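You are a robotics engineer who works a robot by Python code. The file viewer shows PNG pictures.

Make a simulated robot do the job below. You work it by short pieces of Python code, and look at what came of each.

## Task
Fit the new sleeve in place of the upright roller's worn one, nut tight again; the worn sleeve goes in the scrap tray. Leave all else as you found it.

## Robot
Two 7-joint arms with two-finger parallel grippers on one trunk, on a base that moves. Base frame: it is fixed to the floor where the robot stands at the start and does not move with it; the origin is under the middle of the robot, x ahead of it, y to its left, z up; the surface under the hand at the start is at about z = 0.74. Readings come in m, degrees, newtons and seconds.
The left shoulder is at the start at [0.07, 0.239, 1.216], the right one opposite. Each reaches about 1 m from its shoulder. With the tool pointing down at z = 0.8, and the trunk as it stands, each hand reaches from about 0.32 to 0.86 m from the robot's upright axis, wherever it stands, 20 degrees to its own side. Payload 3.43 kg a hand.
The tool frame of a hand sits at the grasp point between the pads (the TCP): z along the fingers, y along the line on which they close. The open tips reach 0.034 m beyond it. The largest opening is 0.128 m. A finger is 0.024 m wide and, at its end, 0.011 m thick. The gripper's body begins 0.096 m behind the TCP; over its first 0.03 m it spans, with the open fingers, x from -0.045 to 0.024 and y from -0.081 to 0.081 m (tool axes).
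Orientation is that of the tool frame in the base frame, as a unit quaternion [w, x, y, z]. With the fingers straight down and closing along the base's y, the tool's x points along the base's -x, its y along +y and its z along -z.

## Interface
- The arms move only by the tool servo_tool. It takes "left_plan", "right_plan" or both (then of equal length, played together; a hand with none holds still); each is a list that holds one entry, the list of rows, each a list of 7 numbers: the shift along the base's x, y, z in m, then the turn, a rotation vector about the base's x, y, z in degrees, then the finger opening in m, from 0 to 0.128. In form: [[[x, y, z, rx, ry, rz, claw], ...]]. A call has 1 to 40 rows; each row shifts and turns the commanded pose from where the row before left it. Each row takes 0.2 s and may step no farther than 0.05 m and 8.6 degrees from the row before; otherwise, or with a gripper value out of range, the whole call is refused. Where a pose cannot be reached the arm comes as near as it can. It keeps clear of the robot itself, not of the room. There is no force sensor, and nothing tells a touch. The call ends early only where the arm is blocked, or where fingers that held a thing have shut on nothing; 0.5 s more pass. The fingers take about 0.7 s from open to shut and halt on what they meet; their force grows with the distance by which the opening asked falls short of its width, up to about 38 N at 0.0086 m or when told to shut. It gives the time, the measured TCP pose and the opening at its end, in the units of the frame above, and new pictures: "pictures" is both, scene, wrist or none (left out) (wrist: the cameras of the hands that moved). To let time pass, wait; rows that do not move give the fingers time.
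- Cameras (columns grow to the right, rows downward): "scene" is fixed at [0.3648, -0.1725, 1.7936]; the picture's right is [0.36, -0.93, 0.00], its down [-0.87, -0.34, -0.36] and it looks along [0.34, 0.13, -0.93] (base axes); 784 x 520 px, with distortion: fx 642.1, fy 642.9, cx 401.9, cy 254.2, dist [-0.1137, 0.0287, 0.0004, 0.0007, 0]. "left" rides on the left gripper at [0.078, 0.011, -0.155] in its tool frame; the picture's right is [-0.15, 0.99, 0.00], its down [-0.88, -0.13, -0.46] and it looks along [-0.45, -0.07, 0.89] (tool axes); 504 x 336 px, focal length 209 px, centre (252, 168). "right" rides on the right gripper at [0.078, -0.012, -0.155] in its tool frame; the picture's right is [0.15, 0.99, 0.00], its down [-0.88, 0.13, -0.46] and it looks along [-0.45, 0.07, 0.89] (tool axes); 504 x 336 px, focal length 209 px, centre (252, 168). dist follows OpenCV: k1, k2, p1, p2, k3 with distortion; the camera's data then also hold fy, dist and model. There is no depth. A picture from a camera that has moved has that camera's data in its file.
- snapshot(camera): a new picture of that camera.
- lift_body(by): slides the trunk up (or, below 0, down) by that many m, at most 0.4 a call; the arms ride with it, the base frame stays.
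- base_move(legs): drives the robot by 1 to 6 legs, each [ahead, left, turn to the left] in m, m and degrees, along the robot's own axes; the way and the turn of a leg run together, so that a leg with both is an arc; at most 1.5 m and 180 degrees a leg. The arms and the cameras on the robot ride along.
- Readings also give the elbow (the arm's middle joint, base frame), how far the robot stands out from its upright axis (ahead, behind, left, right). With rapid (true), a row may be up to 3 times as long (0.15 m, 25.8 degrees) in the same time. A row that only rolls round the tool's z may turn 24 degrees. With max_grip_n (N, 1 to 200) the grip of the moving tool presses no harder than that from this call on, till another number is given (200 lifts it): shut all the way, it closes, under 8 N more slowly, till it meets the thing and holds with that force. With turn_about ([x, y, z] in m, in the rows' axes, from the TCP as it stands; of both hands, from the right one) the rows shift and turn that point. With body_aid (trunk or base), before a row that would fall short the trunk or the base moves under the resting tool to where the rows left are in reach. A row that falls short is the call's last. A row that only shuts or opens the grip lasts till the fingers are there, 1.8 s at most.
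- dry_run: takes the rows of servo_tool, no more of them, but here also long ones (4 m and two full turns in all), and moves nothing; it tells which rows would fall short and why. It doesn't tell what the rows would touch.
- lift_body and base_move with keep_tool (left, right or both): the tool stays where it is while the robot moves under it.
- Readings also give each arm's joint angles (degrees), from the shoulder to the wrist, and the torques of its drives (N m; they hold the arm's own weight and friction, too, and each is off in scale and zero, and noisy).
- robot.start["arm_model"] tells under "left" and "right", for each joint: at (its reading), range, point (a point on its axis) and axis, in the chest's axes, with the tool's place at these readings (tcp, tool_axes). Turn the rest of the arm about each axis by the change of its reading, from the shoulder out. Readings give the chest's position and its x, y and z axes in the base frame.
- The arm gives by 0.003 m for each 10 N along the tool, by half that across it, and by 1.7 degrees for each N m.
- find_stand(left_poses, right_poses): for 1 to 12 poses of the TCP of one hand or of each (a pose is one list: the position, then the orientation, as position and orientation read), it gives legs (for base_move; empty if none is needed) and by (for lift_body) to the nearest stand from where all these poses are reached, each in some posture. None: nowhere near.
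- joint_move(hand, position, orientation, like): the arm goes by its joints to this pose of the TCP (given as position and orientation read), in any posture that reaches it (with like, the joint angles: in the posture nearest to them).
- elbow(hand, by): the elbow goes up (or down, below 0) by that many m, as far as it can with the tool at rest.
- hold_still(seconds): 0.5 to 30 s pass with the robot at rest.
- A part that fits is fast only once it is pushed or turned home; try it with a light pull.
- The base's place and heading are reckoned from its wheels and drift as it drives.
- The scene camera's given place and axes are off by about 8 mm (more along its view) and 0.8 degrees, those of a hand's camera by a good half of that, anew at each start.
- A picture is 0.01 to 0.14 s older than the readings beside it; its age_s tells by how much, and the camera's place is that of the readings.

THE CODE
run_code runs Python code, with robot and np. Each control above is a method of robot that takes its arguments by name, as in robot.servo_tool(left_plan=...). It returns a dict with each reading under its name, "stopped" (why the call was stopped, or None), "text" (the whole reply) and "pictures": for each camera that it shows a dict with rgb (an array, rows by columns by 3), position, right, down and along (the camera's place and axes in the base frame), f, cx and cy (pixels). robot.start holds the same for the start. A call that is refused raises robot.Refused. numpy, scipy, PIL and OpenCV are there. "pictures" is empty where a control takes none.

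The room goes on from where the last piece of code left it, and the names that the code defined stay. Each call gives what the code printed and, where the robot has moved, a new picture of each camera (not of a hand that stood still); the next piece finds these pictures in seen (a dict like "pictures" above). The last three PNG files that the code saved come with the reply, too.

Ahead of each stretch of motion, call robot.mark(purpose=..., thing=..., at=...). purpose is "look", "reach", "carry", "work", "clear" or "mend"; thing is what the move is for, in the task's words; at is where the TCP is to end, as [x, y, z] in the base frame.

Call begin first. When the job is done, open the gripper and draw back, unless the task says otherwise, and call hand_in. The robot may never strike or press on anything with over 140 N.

Request:
begin()

```text
The code runs in /workdir/runs/start0.
t: 0.0
left_position: [0.618, 0.19, 1.1545]
left_orientation: [-0.001, -0.001, 1.0, 0.0]
left_width: 0.1281
left_joint angles: [101.6, 35.0, -80.0, 94.4, -79.0, 105.6, -118.3]
left_joint torques: [24.13, -1.53, 8.24, -2.1, 0.11, 0.03, 0.29]
left_elbow: [0.4265, 0.4581, 1.2961]
right_position: [0.5391, -0.3105, 1.175]
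right_orientation: [0.0, 0.0, 1.0, 0.001]
right_width: 0.1277
right_joint angles: [96.9, 51.4, -67.1, 107.8, -76.4, 115.2, -119.6]
right_joint torques: [19.51, -0.08, 8.56, -2.37, 0.09, -0.03, 0.19]
right_elbow: [0.3572, -0.5537, 1.261]
trunk travel left (down, up): [-0.696, 0.244]
robot x, y, heading: [0.0003, -0.0001, -0.0]
stands out: [0.67, 0.299, 0.536, 0.639]
chest position: [0.0049, -0.0004, 1.2156]
chest axes: [[1.0, 0.0, -0.0043], [0.0, 1.0, 0.0005], [0.0043, -0.0005, 1.0]]
at 0 s; pictures: scene, right, left
```

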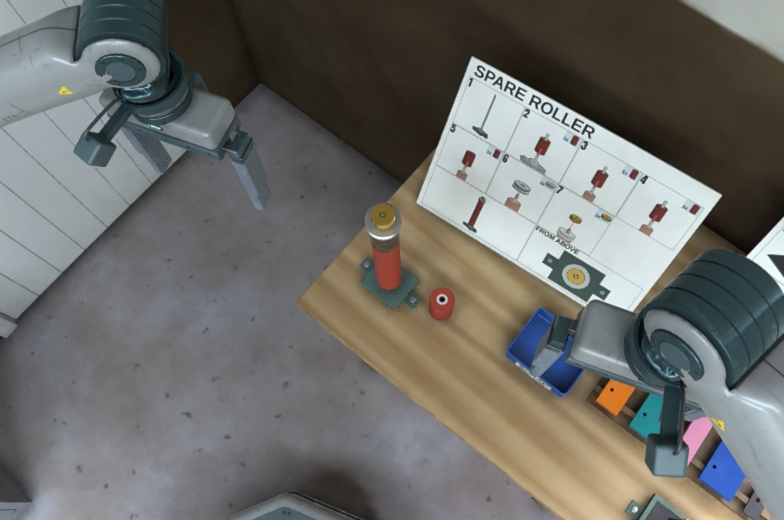

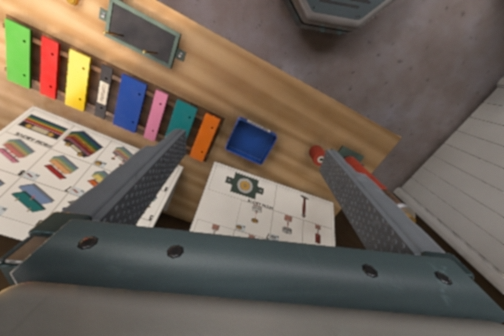

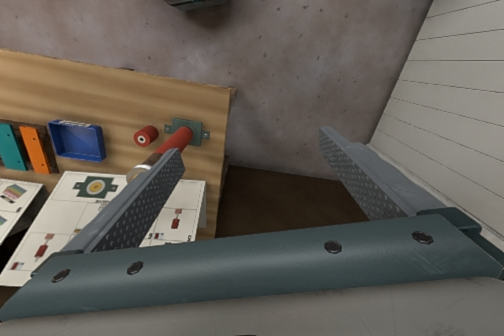

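```python
import cv2, json
from PIL import Image
print(robot.start.keys())
print(robot.start['arm_model'])
P=robot.start['pictures']
for k,v in P.items(): print(k,{a:b for a,b in v.items() if a!='rgb'})
def crop(p,box,s,name):
    im=Image.fromarray(p['rgb']).crop(box)
    im=im.resize((int(im.width*s),int(im.height*s)),Image.LANCZOS); im.save(name)
crop(P['scene'],(410,45,730,325),4,'a.png')
crop(P['scene'],(340,190,480,330),7,'b.png')
crop(P['left'],(100,100,240,220),7,'c.png')
```

```text
dict_keys(['stopped', 'text', 't', 'left_position', 'left_orientation', 'left_width', 'left_joint angles', 'left_joint torques', 'left_elbow', 'right_position', 'right_orientation', 'right_width', 'right_joint angles', 'right_joint torques', 'right_elbow', 'trunk travel left (down, up)', 'robot x, y, heading', 'stands out', 'chest position', 'chest axes', 'pictures', 'arm_model'])
{'left': {'at': [101.61, 35.0, -80.02, 94.38, -79.03, 105.58, -118.26], 'range': [[-66.0, 170.0], [-23.0, 147.0], [-147.0, 147.0], [2.0, 144.0], [-164.0, 164.0], [-115.0, 115.0], [-172.0, 172.0]], 'point': [[0.0648, 0.1639, 0.0006], [0.0648, 0.24, 0.0005], [0.1678, 0.3138, 0.0221], [0.4251, 0.4594, 0.0819], [0.5014, 0.3848, 0.1174], [0.6055, 0.1906, 0.1797], [0.6059, 0.1906, 0.1247]], 'axis': [[0.0, -1.0, 0.0005], [-0.2055, 0.0005, 0.9787], [-0.8017, -0.5736, -0.1681], [0.2997, -0.1424, -0.9434], [-0.4544, 0.8481, -0.2724], [0.8806, 0.4739, 0.0065], [-0.0075, 0.0003, 1.0]], 'slides': [False, False, False, False, False, False, False], 'tcp': [0.6072, 0.1906, -0.0563], 'tool_axes': [[-1.0, -0.0005, -0.0075], [-0.0005, 1.0, -0.0003], [0.0075, -0.0003, -1.0]]}, 'right': {'at': [96.86, 51.36, -67.09, 107.82, -76.43, 115.2, -119.63], 'range': [[-66.0, 170.0], [-23.0, 147.0], [-147.0, 147.0], [2.0, 144.0], [-164.0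, 164.0], [-115.0, 115.0], [-172.0, 172.0]], 'point': [[0.0648, -0.1627, 0.0007], [0.0648, -0.2388, 0.0008], [0.1444, -0.3392, 0.0107], [0.352, -0.5546, 0.0495], [0.4257, -0.4884, 0.1028], [0.5274, -0.3083, 0.2009], [0.5278, -0.3084, 0.1459]], 'axis': [[0.0, -1.0, 0.0005], [0.1238, -0.0005, -0.9923], [0.6197, -0.781, 0.0777], [-0.4157, -0.2426, 0.8765], [0.4441, 0.7869, 0.4284], [-0.8691, 0.4946, -0.0075], [0.008, -0.0011, -1.0]], 'slides': [False, False, False, False, False, False, False], 'tcp': [0.5293, -0.3086, -0.0351], 'tool_axes': [[-1.0, 0.0002, -0.008], [0.0002, 1.0, -0.0011], [0.008, -0.0011, -1.0]]}}
scene {'position': array([ 0.3648, -0.1725,  1.7936]), 'right': array([ 0.3647, -0.9311,  0.    ]), 'down': array([-0.8678, -0.3399, -0.3626]), 'along': array([ 0.3376,  0.1322, -0.9319]), 'f': 642.1, 'cx': 401.9, 'cy': 254.2, 'fy': 642.9, 'dist': array([-0.1137,  0.0287,  0.0004,  0.0007,  0.    ]), 'model': 'radial', 'age_s': 0.032}
right {'position': array([ 0.4632, -0.3211,  1.3311]), 'right': array([-0.1477,  0.9891, -0.    ]), 'down': array([0.8801, 0.1314, 0.4562]), 'along': array([ 0.4512,  0.0673, -0.8899]), 'f': 208.7, 'cx': 252.0, 'cy': 168.0, 'age_s': 0.013}
left {'position': array([0.5395, 0.2021, 1.311 ]), 'right': array([ 1.461e-01,  9.893e-01, -3.000e-04]), 'down': array([ 0.8806, -0.13  ,  0.4557]), 'along': array([ 0.4507, -0.0669, -0.8901]), 'f': 208.7, 'cx': 252.0, 'cy': 168.0, 'age_s': 0.024}
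at 0 s; pictures: a.png, b.png, c.png
```

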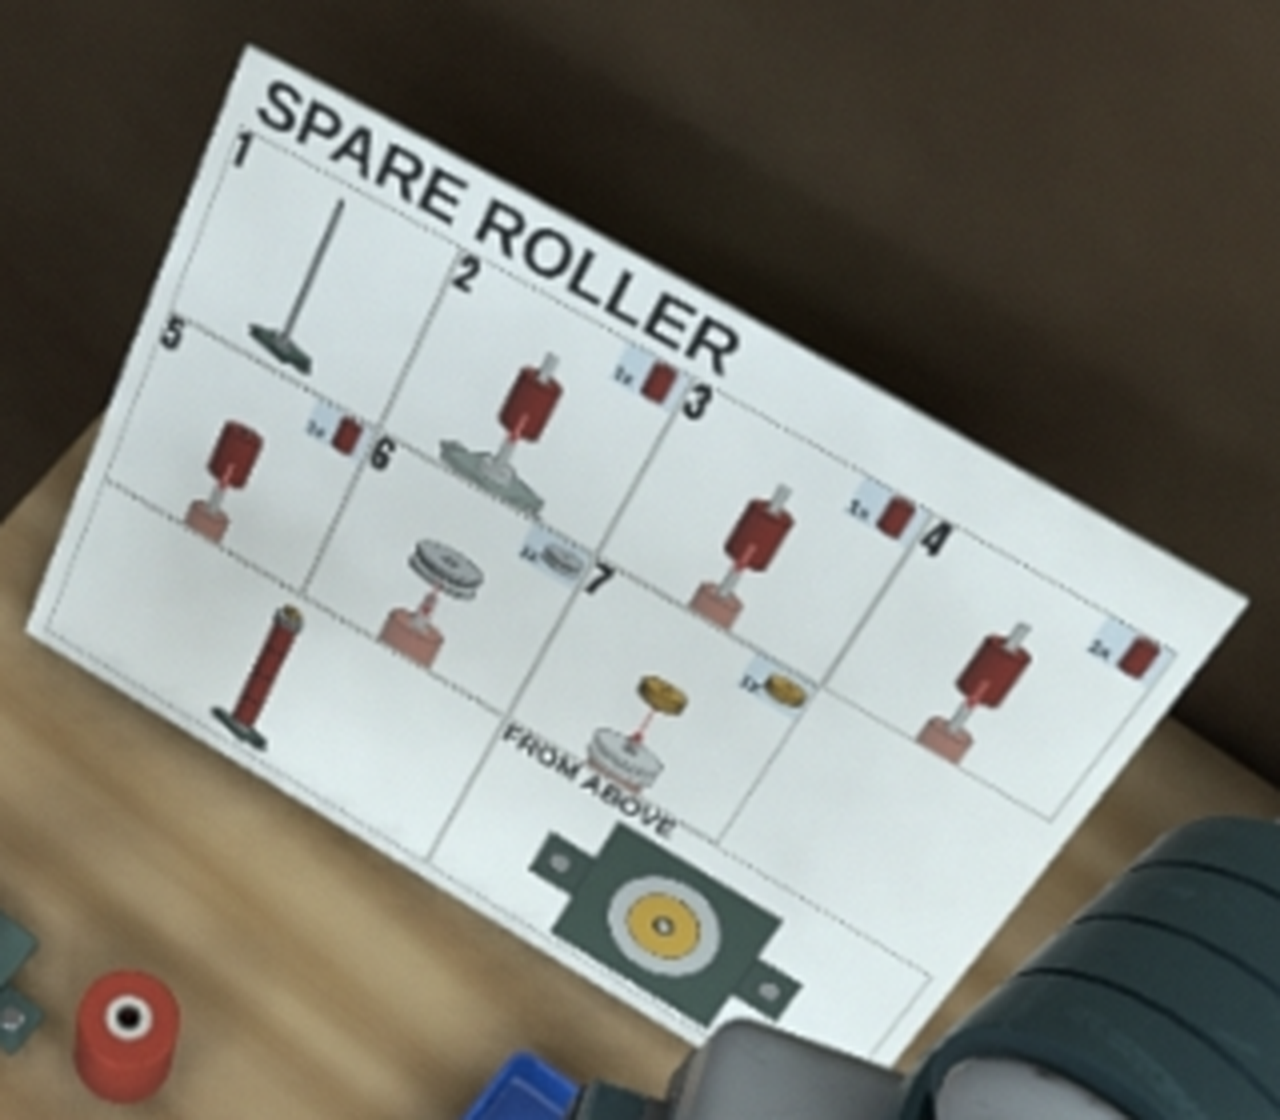

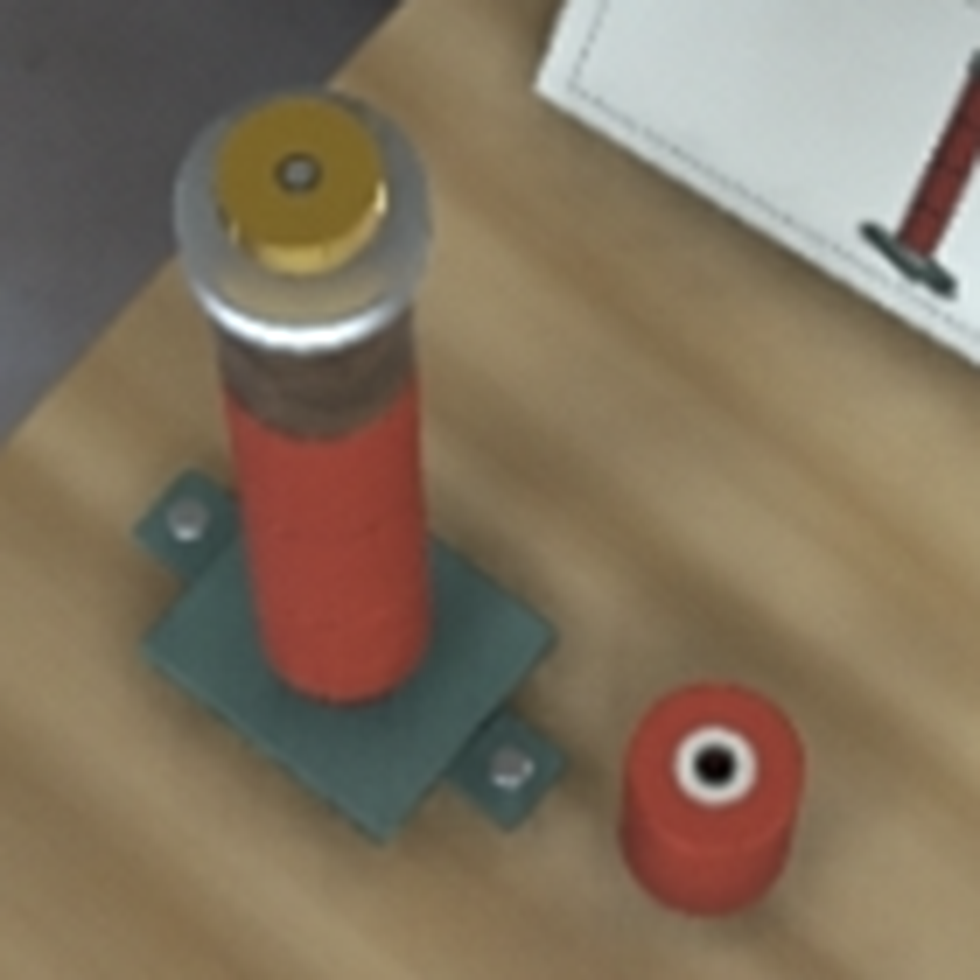

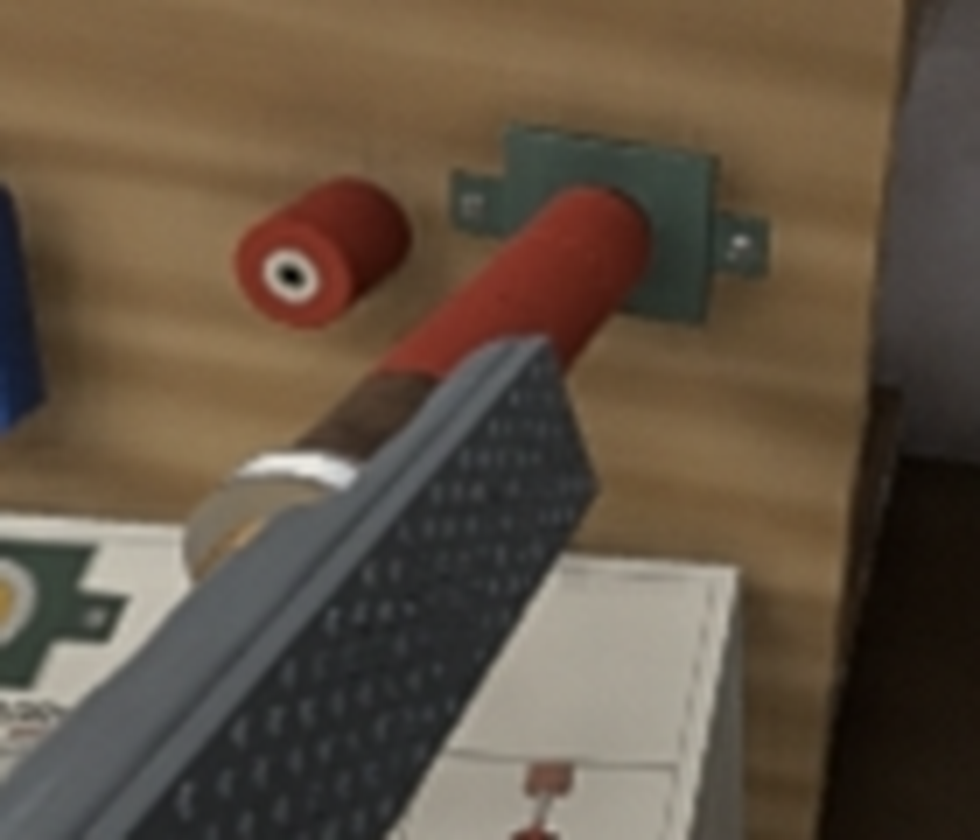

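```python
from scipy.spatial.transform import Rotation as R
def ray(p,u,v):
    if 'dist' in p:
        K=np.array([[p['f'],0,p['cx']],[0,p.get('fy',p['f']),p['cy']],[0,0,1]])
        x,y=cv2.undistortPoints(np.array([[[u,v]]],float),K,np.array(p['dist']))[0,0]
    else: x,y=(u-p['cx'])/p['f'],(v-p['cy'])/p['f']
    d=p['along']+x*p['right']+y*p['down']; return np.array(p['position']),d/np.linalg.norm(d)
def atz(p,u,v,z):
    o,d=ray(p,u,v); return o+d*(z-o[2])/d[2]
def proj(p,X):
    X=np.atleast_2d(X)-p['position']; z=X@p['along']; x=X@p['right']/z; y=X@p['down']/z
    if 'dist' in p:
        k1,k2,p1,p2,k3=p['dist']; r2=x*x+y*y; q=1+k1*r2+k2*r2*r2
        x,y=x*q+2*p1*x*y+p2*(r2+2*x*x),y*q+p1*(r2+2*y*y)+2*p2*x*y
    return np.c_[p['cx']+p['f']*x,p['cy']+p.get('fy',p['f'])*y]
def tri(obs):
    A=np.zeros((3,3));b=np.zeros(3);rs=[ray(*o) for o in obs]
    for o,d in rs:
        M=np.eye(3)-np.outer(d,d);A+=M;b+=M@o
    X=np.linalg.solve(A,b); return X.round(4),[round(np.linalg.norm(np.cross(X-o,d)),4) for o,d in rs]
S,L,Rr=P['scene'],P['left'],P['right']
s=lambda x,y:(S,340+x/7-.5,190+y/7-.5); l=lambda x,y:(L,100+x/7-.5,100+y/7-.5)
print('new top',tri([s(714,765),l(290,274)]))
print('bolt R',tri([s(510,767),l(472,203)]))
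print('bolt L',tri([s(187,518),l(740,243)]))
print('corner',tri([s(385,838),l(510,130)]))
print('corner',tri([s(143,648),l(718,158)]))
print('corner sheet',tri([s(535,88),l(738,568)]))
print('table corner',tri([(S,299,303),(L,234,88)]))
crop(P['right'],(290,130,430,235),7,'a.png')
crop(P['scene'],(490,295,610,410),7,'b.png')
crop(P['right'],(190,100,350,250),6,'c.png')
```

```text
new top (array([ 0.6801, -0.1182,  0.7805]), [np.float64(0.002), np.float64(0.002)])
bolt R (array([ 0.6783, -0.0677,  0.7215]), [np.float64(0.0032), np.float64(0.0032)])
bolt L (array([0.7143, 0.0347, 0.7097]), [np.float64(0.0029), np.float64(0.0029)])
corner (array([ 0.652 , -0.0448,  0.716 ]), [np.float64(0.0027), np.float64(0.0027)])
corner (array([0.6789, 0.0329, 0.704 ]), [np.float64(0.0033), np.float64(0.0033)])
corner sheet (array([ 0.8653, -0.005 ,  0.7115]), [np.float64(0.0015), np.float64(0.0015)])
table corner (array([0.6102, 0.1355, 0.6493]), [np.float64(0.0087), np.float64(0.0087)])
at 0 s; pictures: a.png, b.png, c.png
```

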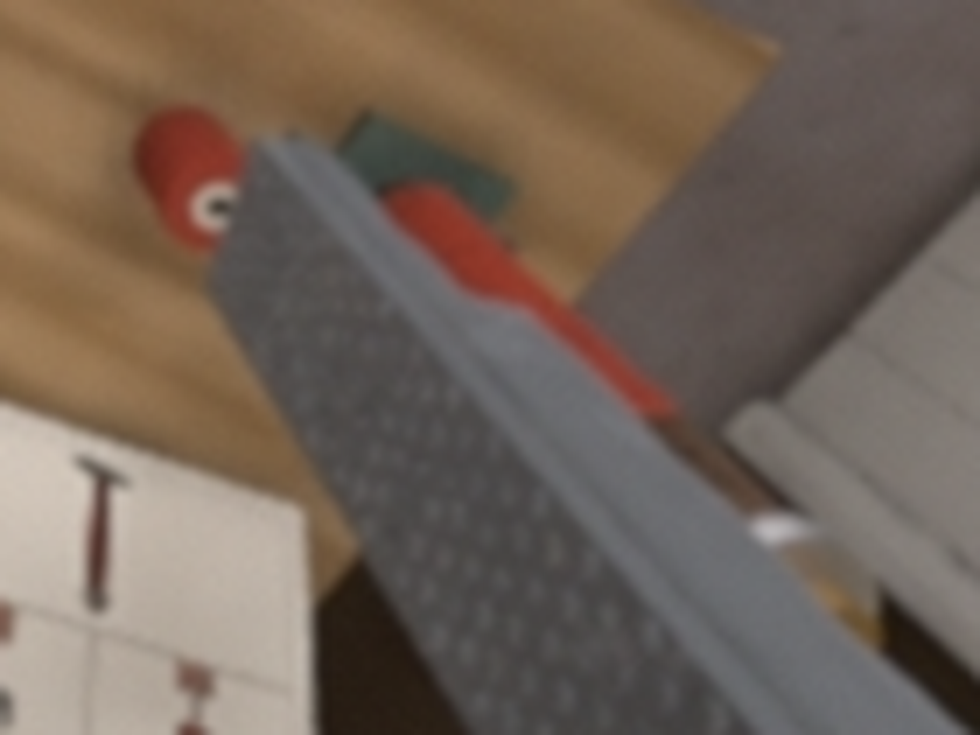

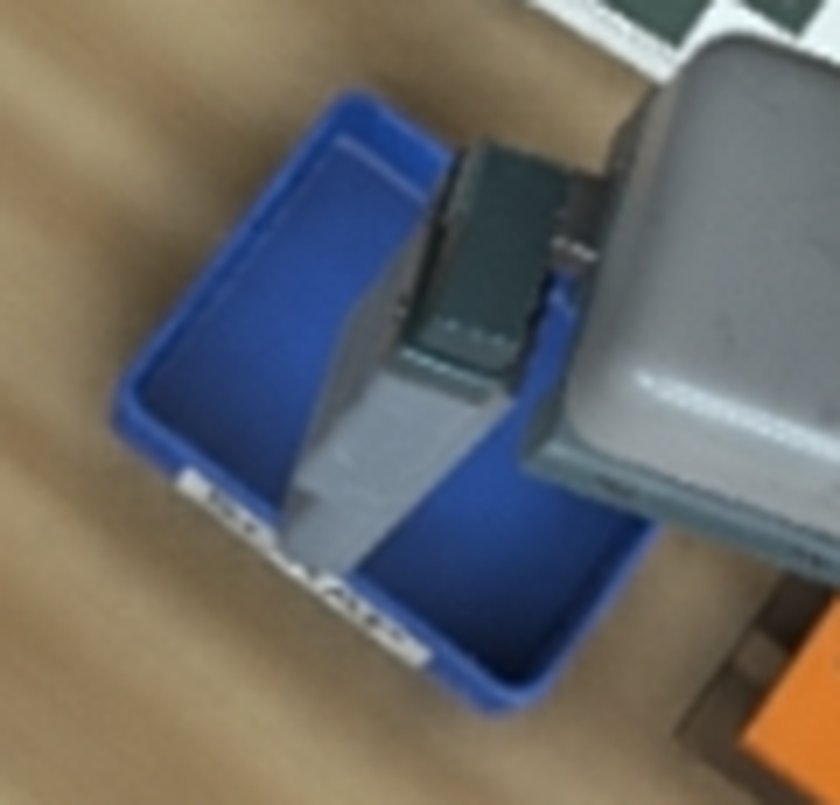

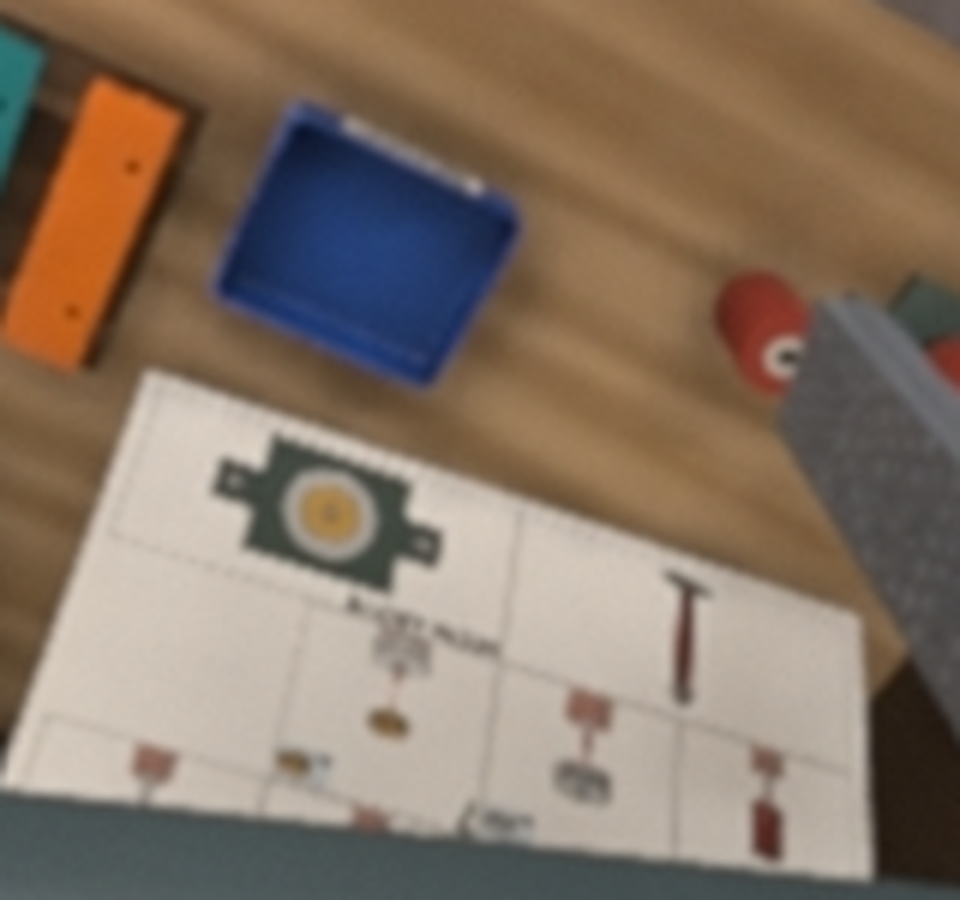

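```python
r=lambda x,y:(Rr,290+x/7-.5,130+y/7-.5); r2=lambda x,y:(Rr,190+x/6-.5,100+y/6-.5); s2=lambda x,y:(S,490+x/7-.5,295+y/7-.5); s3=lambda x,y:(S,410+x/4-.5,45+y/4-.5)
print('new top',tri([s(714,765),r(220,207)]),tri([l(290,274),r(220,207)]))
print('corner',tri([s(385,838),r(368,110)]),tri([l(510,130),r(368,110)]))
print('corner',tri([s(143,648),r(520,183)]),tri([l(718,158),r(520,183)]))
print('corner sheet',tri([s(535,88),r(303,510)]),tri([l(738,568),r(303,510)]))
crop(P['left'],(0,105,160,255),6,'a.png')
crop(P['scene'],(580,360,740,500),6,'b.png')
crop(P['left'],(140,60,280,160),7,'c.png')
```

```text
new top (array([ 0.653 , -0.1223,  0.865 ]), [np.float64(0.0027), np.float64(0.0027)]) (array([ 0.6707, -0.0992,  0.8116]), [np.float64(0.0008), np.float64(0.0008)])
corner (array([ 0.6263, -0.0564,  0.8128]), [np.float64(0.0023), np.float64(0.0023)]) (array([ 0.6417, -0.0275,  0.756 ]), [np.float64(0.0002), np.float64(0.0002)])
corner (array([0.6475, 0.0124, 0.8124]), [np.float64(0.0031), np.float64(0.0031)]) (array([0.6637, 0.0482, 0.7566]), [np.float64(0.0), np.float64(0.0)])
corner sheet (array([ 0.8151, -0.0184,  0.8066]), [np.float64(0.0046), np.float64(0.0046)]) (array([0.8421, 0.0109, 0.7577]), [np.float64(0.0003), np.float64(0.0003)])
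at 0 s; pictures: a.png, b.png, c.png
```

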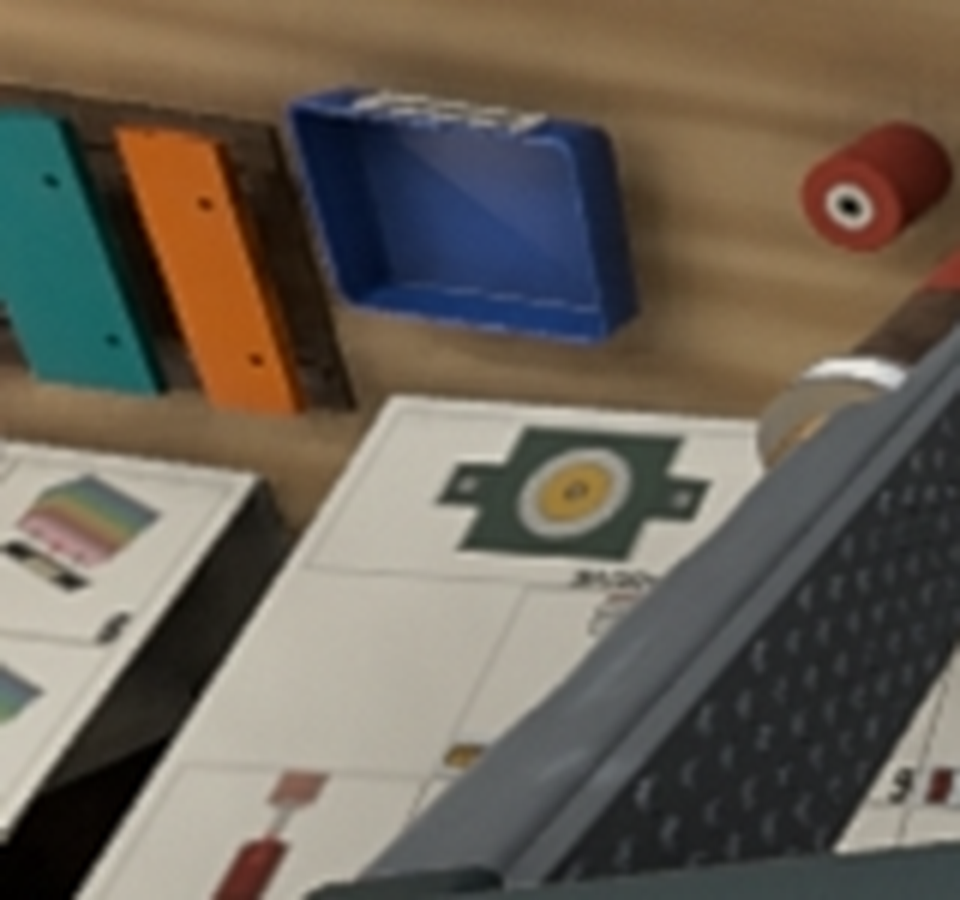

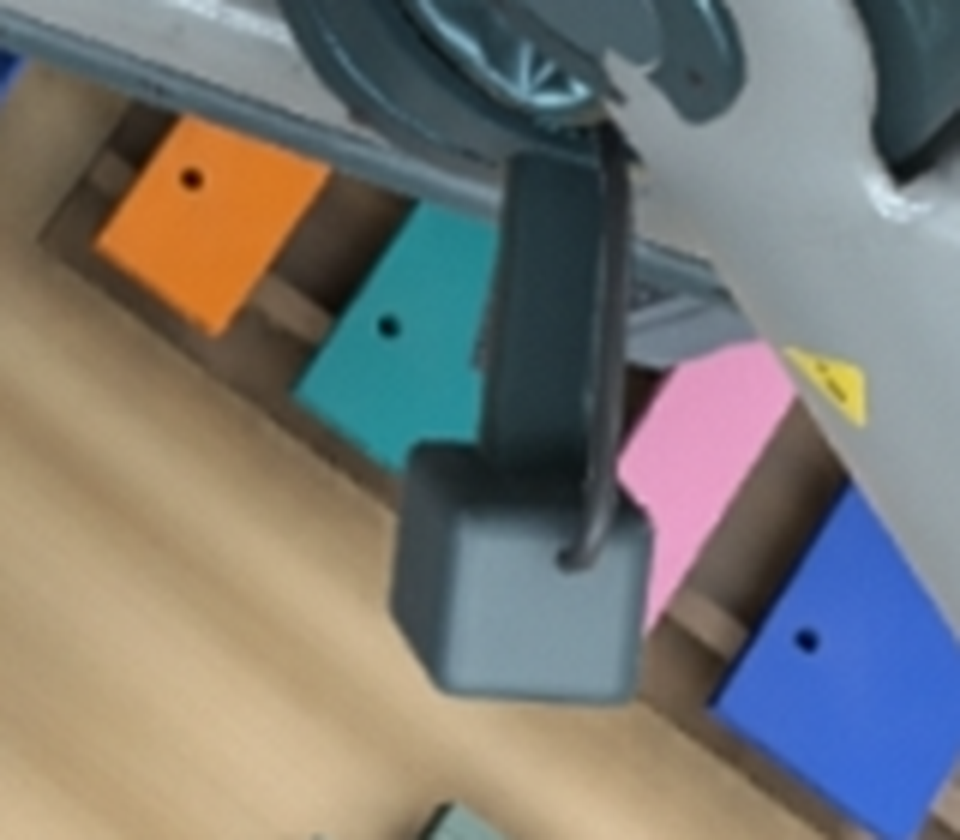

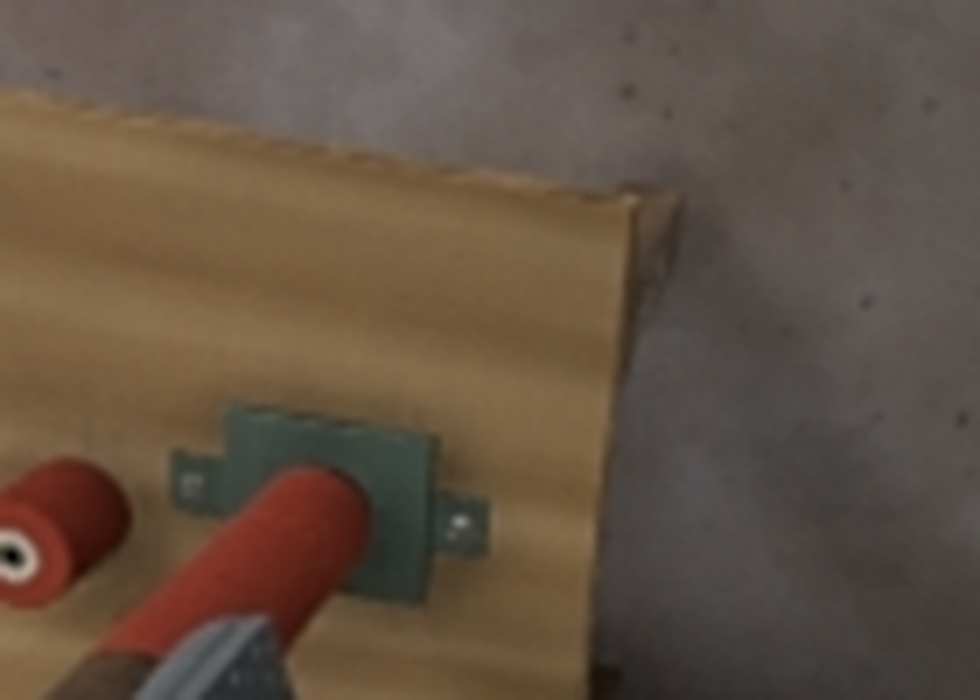

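```python
from scipy.optimize import least_squares
for k in P: P[k]['name']=k
l2=lambda x,y:(L,0+x/6-.5,105+y/6-.5); s4=lambda x,y:(S,580+x/6-.5,360+y/6-.5); l3=lambda x,y:(L,140+x/7-.5,60+y/7-.5)
OBS={'newtop':[s(714,765),l(290,274),r(220,207)],
'boltR':[s(510,767),l(472,203)],'boltL':[s(187,518),l(740,243)],
'c1':[s(385,838),l(510,130),r(368,110)],'c2':[s(143,648),l(718,158),r(520,183)],
'sheetL':[s(535,88),l(738,568),r(303,510)],
'tablec':[(S,299,303),l3(632,202),r(778,50)],
'picnut':[s3(663,925),l2(575,490),r2(330,513)],
'picbR':[s3(768,990),l2(468,484),r2(236,482)],'picbL':[s3(560,862),l2(682,498),r2(423,545)],
'sheetR':[l2(392,398),r2(147,370)],
'or1':[s4(192,179),l2(206,204),r2(132,166)],'or2':[l2(256,359),r2(72,312)],
'teal':[s4(389,326),l2(51,180)],
'tray_fl':[s2(355,88),l2(606,340),r2(430,388)],
'tray_nr':[s2(520,705),l2(290,103),r2(293,112)],
'tray_nl':[s2(115,385),l2(575,138),r2(522,222)],
'tray_fr':[l2(342,300),r2(215,295)]}
def corr(p,c):
    q=dict(p); A=np.c_[p['right'],p['down'],p['along']]
    U,_,V=np.linalg.svd(A);A=U@V
    B=A@R.from_rotvec(np.radians(c[3:6])).as_matrix()
    q['position']=p['position']+A@c[:3]; q['right'],q['down'],q['along']=B.T; return q
NM=['scene','left','right']
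SIG={'scene':np.array([.006,.006,.01,.6,.6,.6]),'left':np.array([.003,.003,.004,.35,.35,.35]),'right':np.array([.003,.003,.004,.35,.35,.35])}
def BA(OBS,extra=None):
    ks=list(OBS); x0=np.r_[np.zeros(18),np.concatenate([tri(OBS[k])[0] for k in ks])]
    def f(x):
        C={n:x[6*i:6*i+6] for i,n in enumerate(NM)}; X=dict(zip(ks,x[18:].reshape(-1,3)))
        res=[C[n]/SIG[n] for n in NM]
        for k in ks:
            for p,u,v in OBS[k]: res.append((proj(corr(p,C[p['name']]),X[k])[0]-[u,v])/.4)
        if extra: res.append(extra(C,X))
        return np.concatenate(res)
    o=least_squares(f,x0,loss='soft_l1',f_scale=2,x_scale='jac'); x=o.x
    sd=np.sqrt(np.diag(np.linalg.inv(o.jac.T@o.jac)))
    C={n:x[6*i:6*i+6] for i,n in enumerate(NM)}; X=dict(zip(ks,x[18:].reshape(-1,3)))
    for n in NM: print(n,C[n].round(4))
    for i,k in enumerate(ks): print(k,X[k].round(4),sd[18+3*i:21+3*i].round(4),[np.round(proj(corr(p,C[p['name']]),X[k])[0]-[u,v],1).tolist() for p,u,v in OBS[k]])
    return C,X
np.set_printoptions(suppress=True,linewidth=160)
C,X=BA(OBS,lambda C,X:np.array([(X['tablec'][2]-.74)/.004,(X['c1'][2]-X['c2'][2])/.001,(X['boltR'][2]-X['boltL'][2])/.001]))
Sc=corr(S,C['scene'])
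ax=(X['boltR']+X['boltL'])/2; print(ax)
for z in np.arange(.98,1.08,.01): print(round(z,2),atz(Sc,*s(298,173)[1:],z))
```

```text
scene [ 0.0002 -0.0043 -0.0187  0.1141 -1.0698  0.1041]
left [-0.0006  0.0004  0.0022 -0.018   0.0491 -0.1216]
right [ 0.0008 -0.0016  0.0011 -0.0818 -0.3023 -0.0679]
newtop [ 0.6722 -0.1008  0.8077] [0.0035 0.0032 0.004 ] [[0.1, -0.1], [-0.0, -0.1], [0.0, -0.1]]
boltR [ 0.6686 -0.0507  0.7575] [0.0036 0.0034 0.0044] [[-0.1, 0.0], [-0.1, 0.1]]
boltL [0.6996 0.0484 0.7576] [0.0037 0.0035 0.0044] [[-0.0, 0.2], [0.1, 0.3]]
c1 [ 0.6428 -0.0285  0.7517] [0.0035 0.0034 0.0041] [[0.3, -0.2], [0.1, -0.6], [0.2, 0.1]]
c2 [0.6658 0.0467 0.7518] [0.0036 0.0035 0.0041] [[-0.1, 0.0], [-0.0, -0.1], [-0.1, 0.2]]
sheetL [0.8449 0.0105 0.7533] [0.0044 0.0037 0.0048] [[0.3, 0.1], [0.2, -0.1], [0.3, 0.2]]
tablec [0.5942 0.1346 0.7412] [0.0035 0.0037 0.0037] [[-0.7, -0.2], [-0.4, 0.2], [-0.5, -0.3]]
picnut [ 0.7959 -0.2964  0.7934] [0.0042 0.0036 0.0049] [[0.1, 0.1], [0.1, 0.1], [0.1, 0.1]]
picbR [ 0.7844 -0.3455  0.7938] [0.0043 0.0038 0.0051] [[-0.0, -0.1], [-0.0, -0.1], [-0.1, -0.1]]
picbL [ 0.8075 -0.2472  0.7933] [0.0042 0.0035 0.0047] [[0.1, 0.0], [0.0, 0.1], [0.1, -0.0]]
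sheetR [ 0.7499 -0.3983  0.7544] [0.0044 0.0043 0.0059] [[-0.0, -0.2], [-0.0, 0.2]]
or1 [ 0.6395 -0.41    0.7701] [0.0039 0.004  0.0056] [[-0.0, -0.2], [-0.0, -0.3], [-0.2, 0.1]]
or2 [ 0.7153 -0.4338  0.7709] [0.0043 0.0044 0.0059] [[0.0, 0.0], [0.0, -0.0]]
teal [ 0.6198 -0.471   0.771 ] [0.004  0.0044 0.006 ] [[0.0, -0.0], [-0.0, -0.0]]
tray_fl [ 0.7277 -0.258   0.7769] [0.0039 0.0035 0.0048] [[-0.3, 0.0], [-0.1, 0.0], [-0.4, 0.1]]
tray_nr [ 0.6015 -0.3389  0.7765] [0.0036 0.0036 0.0052] [[0.3, -0.3], [0.0, -0.4], [0.2, -0.2]]
tray_nl [ 0.6377 -0.228   0.7752] [0.0036 0.0034 0.0047] [[0.0, 0.7], [0.1, 1.1], [0.3, 0.1]]
tray_fr [ 0.6909 -0.3653  0.7811] [0.004  0.0039 0.0054] [[0.0, 0.4], [0.1, -0.4]]
[ 0.68412639 -0.00111931  0.75753328]
0.98 [0.70625553 0.0097008  0.98      ]
0.99 [0.70212386 0.00749762 0.99      ]
1.0 [0.69799219 0.00529444 1.        ]
1.01 [0.69386052 0.00309126 1.01      ]
1.02 [0.68972886 0.00088809 1.02      ]
1.03 [ 0.68559719 -0.00131509  1.03      ]
1.04 [ 0.68146552 -0.00351827  1.04      ]
1.05 [ 0.67733386 -0.00572145  1.05      ]
1.06 [ 0.67320219 -0.00792463  1.06      ]
1.07 [ 0.66907052 -0.01012781  1.07      ]
1.08 [ 0.66493885 -0.01233099  1.08      ]
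at 0 s; pictures: none, as the robot has not moved
```

```python
def circ(c,rad,n=72):
    a=np.linspace(0,2*np.pi,n); return np.array(c)+np.c_[rad*np.cos(a),rad*np.sin(a),0*a]
def ov(p,box,sc,name,curves=(),pts=(),gamma=1):
    im=np.array(Image.fromarray(p['rgb']).crop(box).resize((int((box[2]-box[0])*sc),int((box[3]-box[1])*sc)),Image.BICUBIC))
    if gamma!=1: im=(255*(im/255.)**gamma).astype(np.uint8)
    im=np.ascontiguousarray(im)
    for c in curves:
        uv=(proj(p,c)+.5-box[:2])*sc-.5
        cv2.polylines(im,[np.round(uv*16).astype(np.int32)],False,(0,255,0),1,cv2.LINE_AA,4)
    for c in pts:
        uv=(proj(p,c)[0]+.5-box[:2])*sc-.5
        cv2.drawMarker(im,tuple(int(round(t)) for t in uv),(255,0,255),cv2.MARKER_CROSS,12,1)
    Image.fromarray(im).save(name)
def rot(q): return R.from_quat([q[1],q[2],q[3],q[0]])
a=[.6843,-.002]
cur=[circ([*a,1.033],.016),circ([*a,1.021],.016),circ([*a,1.017],.025),circ([*a,1.007],.025),circ([*a,.945],.0205),circ([*a,.883],.0205),circ([*a,.76],.0205),circ(X['newtop'],.0205),circ(X['newtop']-[0,0,.062],.0205)]
ov(Sc,(340,190,480,330),8,'a.png',cur)
st=robot.start
def fing(st,h):
    w=st[h+'_width']/2; out=[]
    for sg in(-1,1):
        out.append(rot(st[h+'_orientation']).apply([[.012,sg*w,-.03],[.012,sg*w,.034],[-.012,sg*w,.034],[-.012,sg*w,-.03]])+st[h+'_position'])
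    return out
ov(corr(L,C['left']),(60,90,460,280),4,'b.png',cur+fing(st,'left'))
ov(corr(Rr,C['right']),(60,90,460,280),4,'c.png',cur+fing(st,'right'))
```

```text
at 0 s; pictures: a.png, b.png, c.png
```

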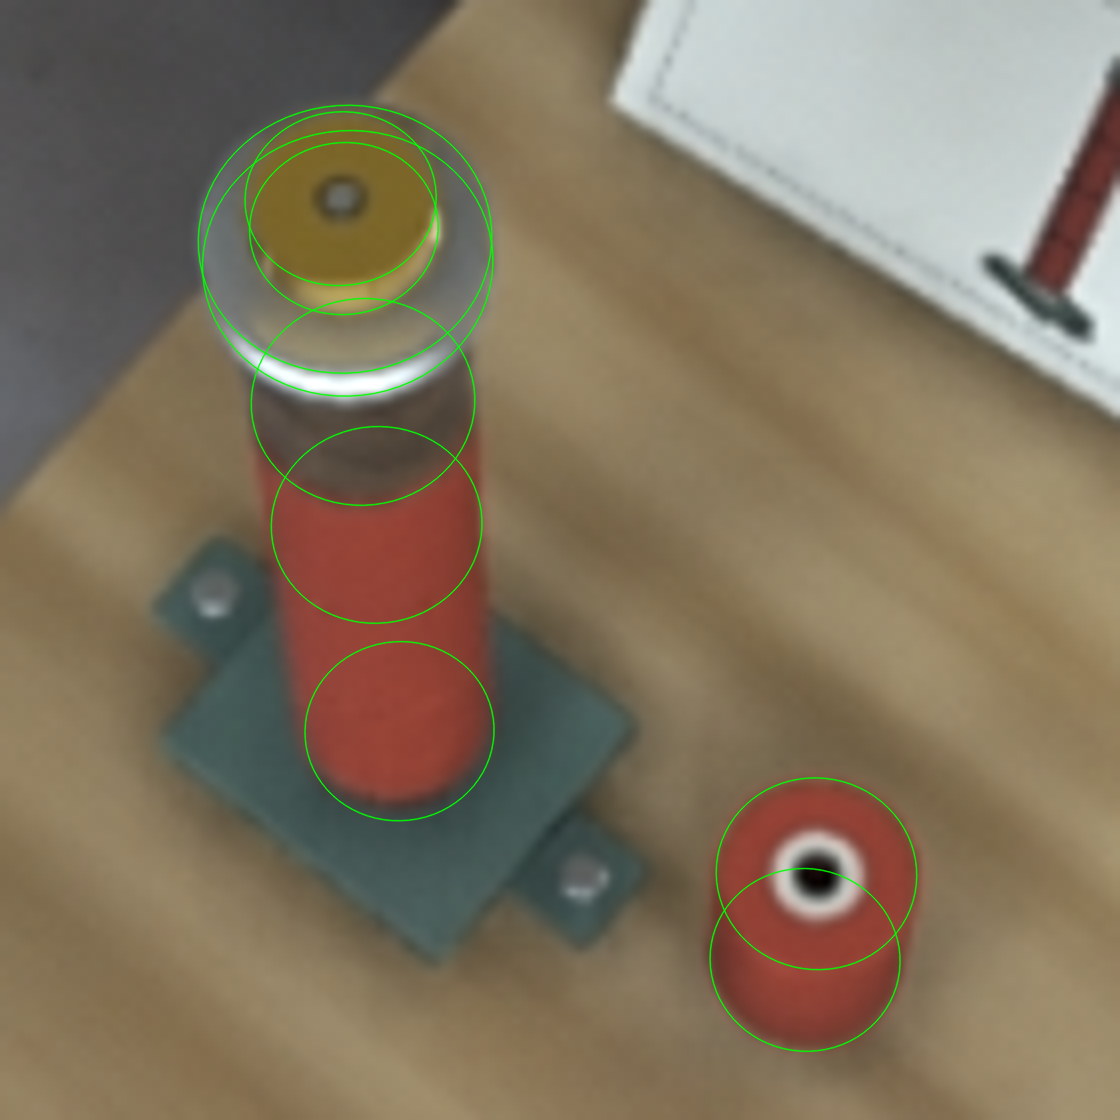

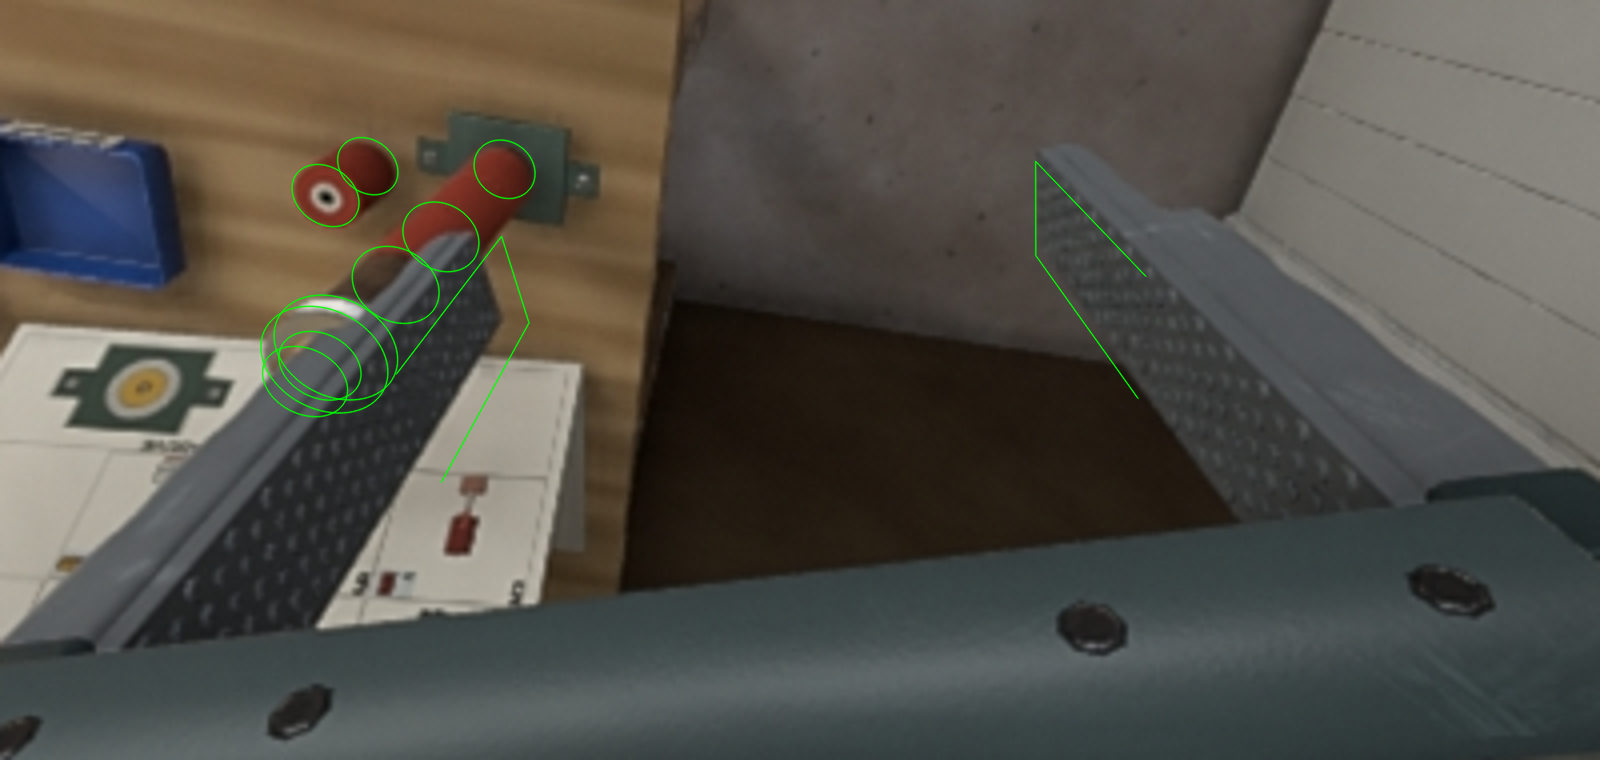

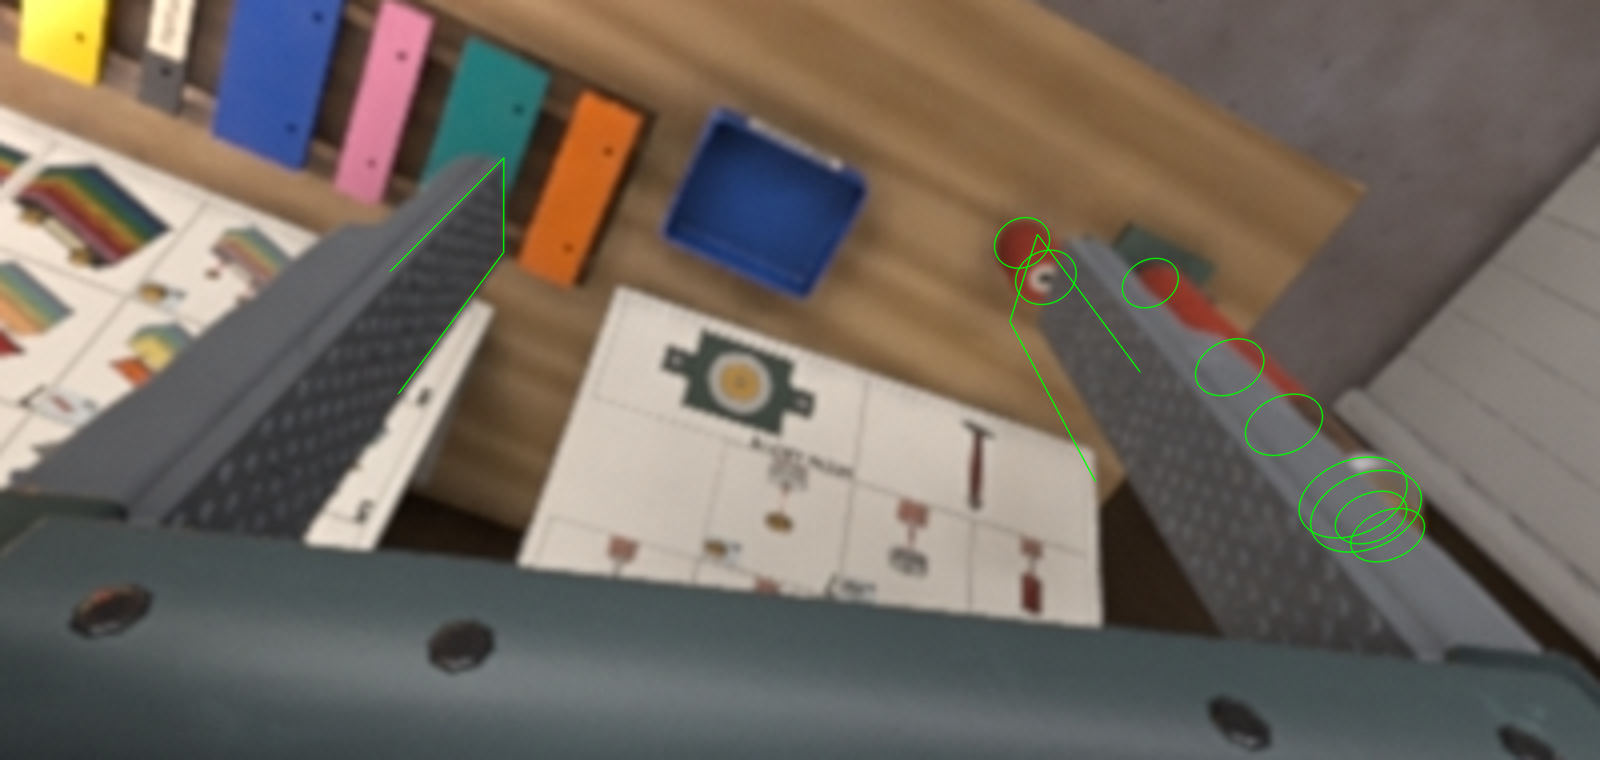

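```python
R0=R.from_quat([0,1,0,0])
def Ry(yaw): return R.from_euler('z',yaw,degrees=True)*R0
ST=dict(robot.start)
def yaw_of(h,st=None):
    st=st or ST
    return (rot(st[h+'_orientation'])*R0.inv()).as_euler('ZYX',degrees=True)
def show(st,hs=('left','right')):
    print('t',st['t'],'stopped',st['stopped'],'chest',st['chest position'])
    for h in hs: print(h,st[h+'_position'],yaw_of(h,st).round(2),st[h+'_width'],st[h+'_joint angles'],st[h+'_joint torques'])
d=np.array([.6843,-.002,1.057])-ST['left_position']
print(robot.dry_run(left_plan=[[[*d,0,0,-45,.06]]+[[0,0,0,0,0,20,.06]]*17])['text'])
d=np.array([.6843,-.002,1.12])-ST['right_position']
print(robot.dry_run(right_plan=[[[*d,0,0,0,.07],[0,0,-.1,0,0,0,.07],[0,0,.1,0,0,0,.07],[-.02,-.17,0,0,0,0,.07],[0,0,-.34,0,0,0,.07]]])['text'])
```

```text
every row is in reach
every row is in reach
at 0 s; pictures: scene
```

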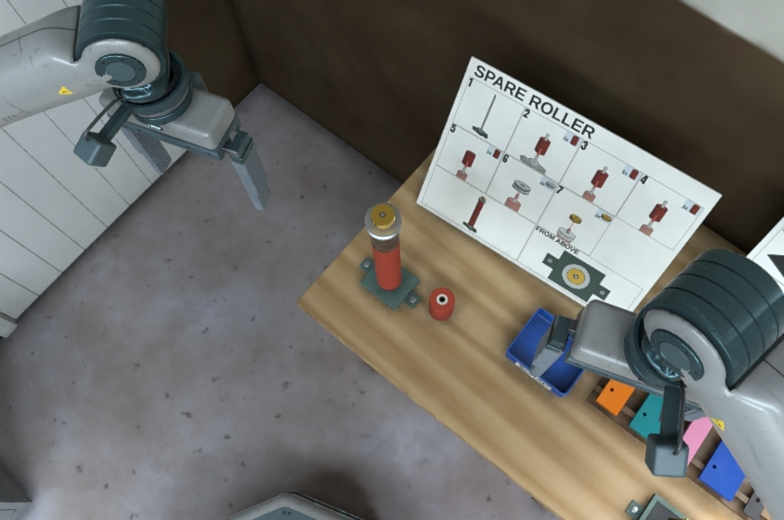

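```python
CMD={h:dict(p=np.array(ST[h+'_position'],float),yaw=float(yaw_of(h)[0]),w=.128) for h in('left','right')}
LOG=[]
def rows_to(h,pts,yaw=None,w=None,step=.035,ystep=7.5,nmin=2):
    c=CMD[h]; pts=np.vstack([c['p'],np.atleast_2d(pts)]).astype(float)
    yaw=c['yaw'] if yaw is None else yaw; w=c['w'] if w is None else w
    q=pts
    if len(pts)>2:
        for _ in range(3):
            n=[q[0]]
            for i in range(1,len(q)-1):
                for j in(i-1,i+1):
                    dd=q[j]-q[i]; Ld=np.linalg.norm(dd); n.append(q[i]+dd*min(.25,.02/max(Ld,1e-9)))
            q=np.array(n+[q[-1]])
    sl=np.r_[0,np.cumsum(np.linalg.norm(np.diff(q,axis=0),axis=1))]
    n=nmin
    while True:
        v=np.minimum(1,np.minimum(np.arange(n)+.7,np.arange(n)[::-1]+.7)/2.7); t=np.r_[0,np.cumsum(v)]/v.sum()
        if np.diff(t).max()*sl[-1]<=step and np.diff(t).max()*abs(yaw-c['yaw'])<=ystep: break
        n+=1
    pp=np.c_[[np.interp(t*sl[-1],sl,q[:,i]) for i in range(3)]].T if sl[-1]>0 else np.tile(q[0],(n+1,1))
    rows=[[*map(float,pp[i+1]-pp[i]),0,0,float((t[i+1]-t[i])*(yaw-c['yaw'])),float(w)] for i in range(n)]
    c['p']=pts[-1].copy();c['yaw']=yaw;c['w']=w
    return rows
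def grip_rows(h,w,n=1):
    CMD[h]['w']=w; return [[0,0,0,0,0,0,float(w)]]*n
def run(h,rows,pictures='both',**kw):
    global ST
    o=robot.servo_tool(**{h+'_plan':[rows]},pictures=pictures,**kw) if pictures else robot.servo_tool(**{h+'_plan':[rows]},**kw)
    ST={**ST,**o}; LOG.append(ST)
    for k,v in o['pictures'].items(): v['name']=k
    show(ST,(h,)); print('  cmd',CMD[h]['p'].round(4),round(CMD[h]['yaw'],1),'rows',len(rows),'log',len(LOG)-1)
    if o['stopped']: print(o['text'])
    return ST
robot.mark(purpose='reach',thing='nut',at=[.6843,-.002,1.10])
o1=run('left',rows_to('left',[[.68,.02,1.13],[.6843,-.002,1.10]],yaw=-45,w=.056))
p=o1['pictures']
ov(corr(p['left'],C['left']),(180,50,340,210),7,'a.png')
ov(corr(p['left'],C['left']),(180,50,340,210),7,'b.png',cur+fing(o1,'left'))
ov(corr(p['scene'],C['scene']),(310,120,470,280),7,'c.png',fing(o1,'left'))
```

```text
t 3.2 stopped None chest [0.0055, -0.0009, 1.2142]
left [0.6828, -0.0002, 1.0997] [-45.03   0.26   0.02] 0.0559 [100.1, 9.5, -87.3, 70.6, -82.1, 97.4, -163.2] [28.39, -0.18, 7.71, -1.85, 0.14, 0.17, 0.3]
  cmd [ 0.6843 -0.002   1.1   ] -45 rows 9 log 0
at 3 s; pictures: scene, left, a.png, b.png, c.png
```

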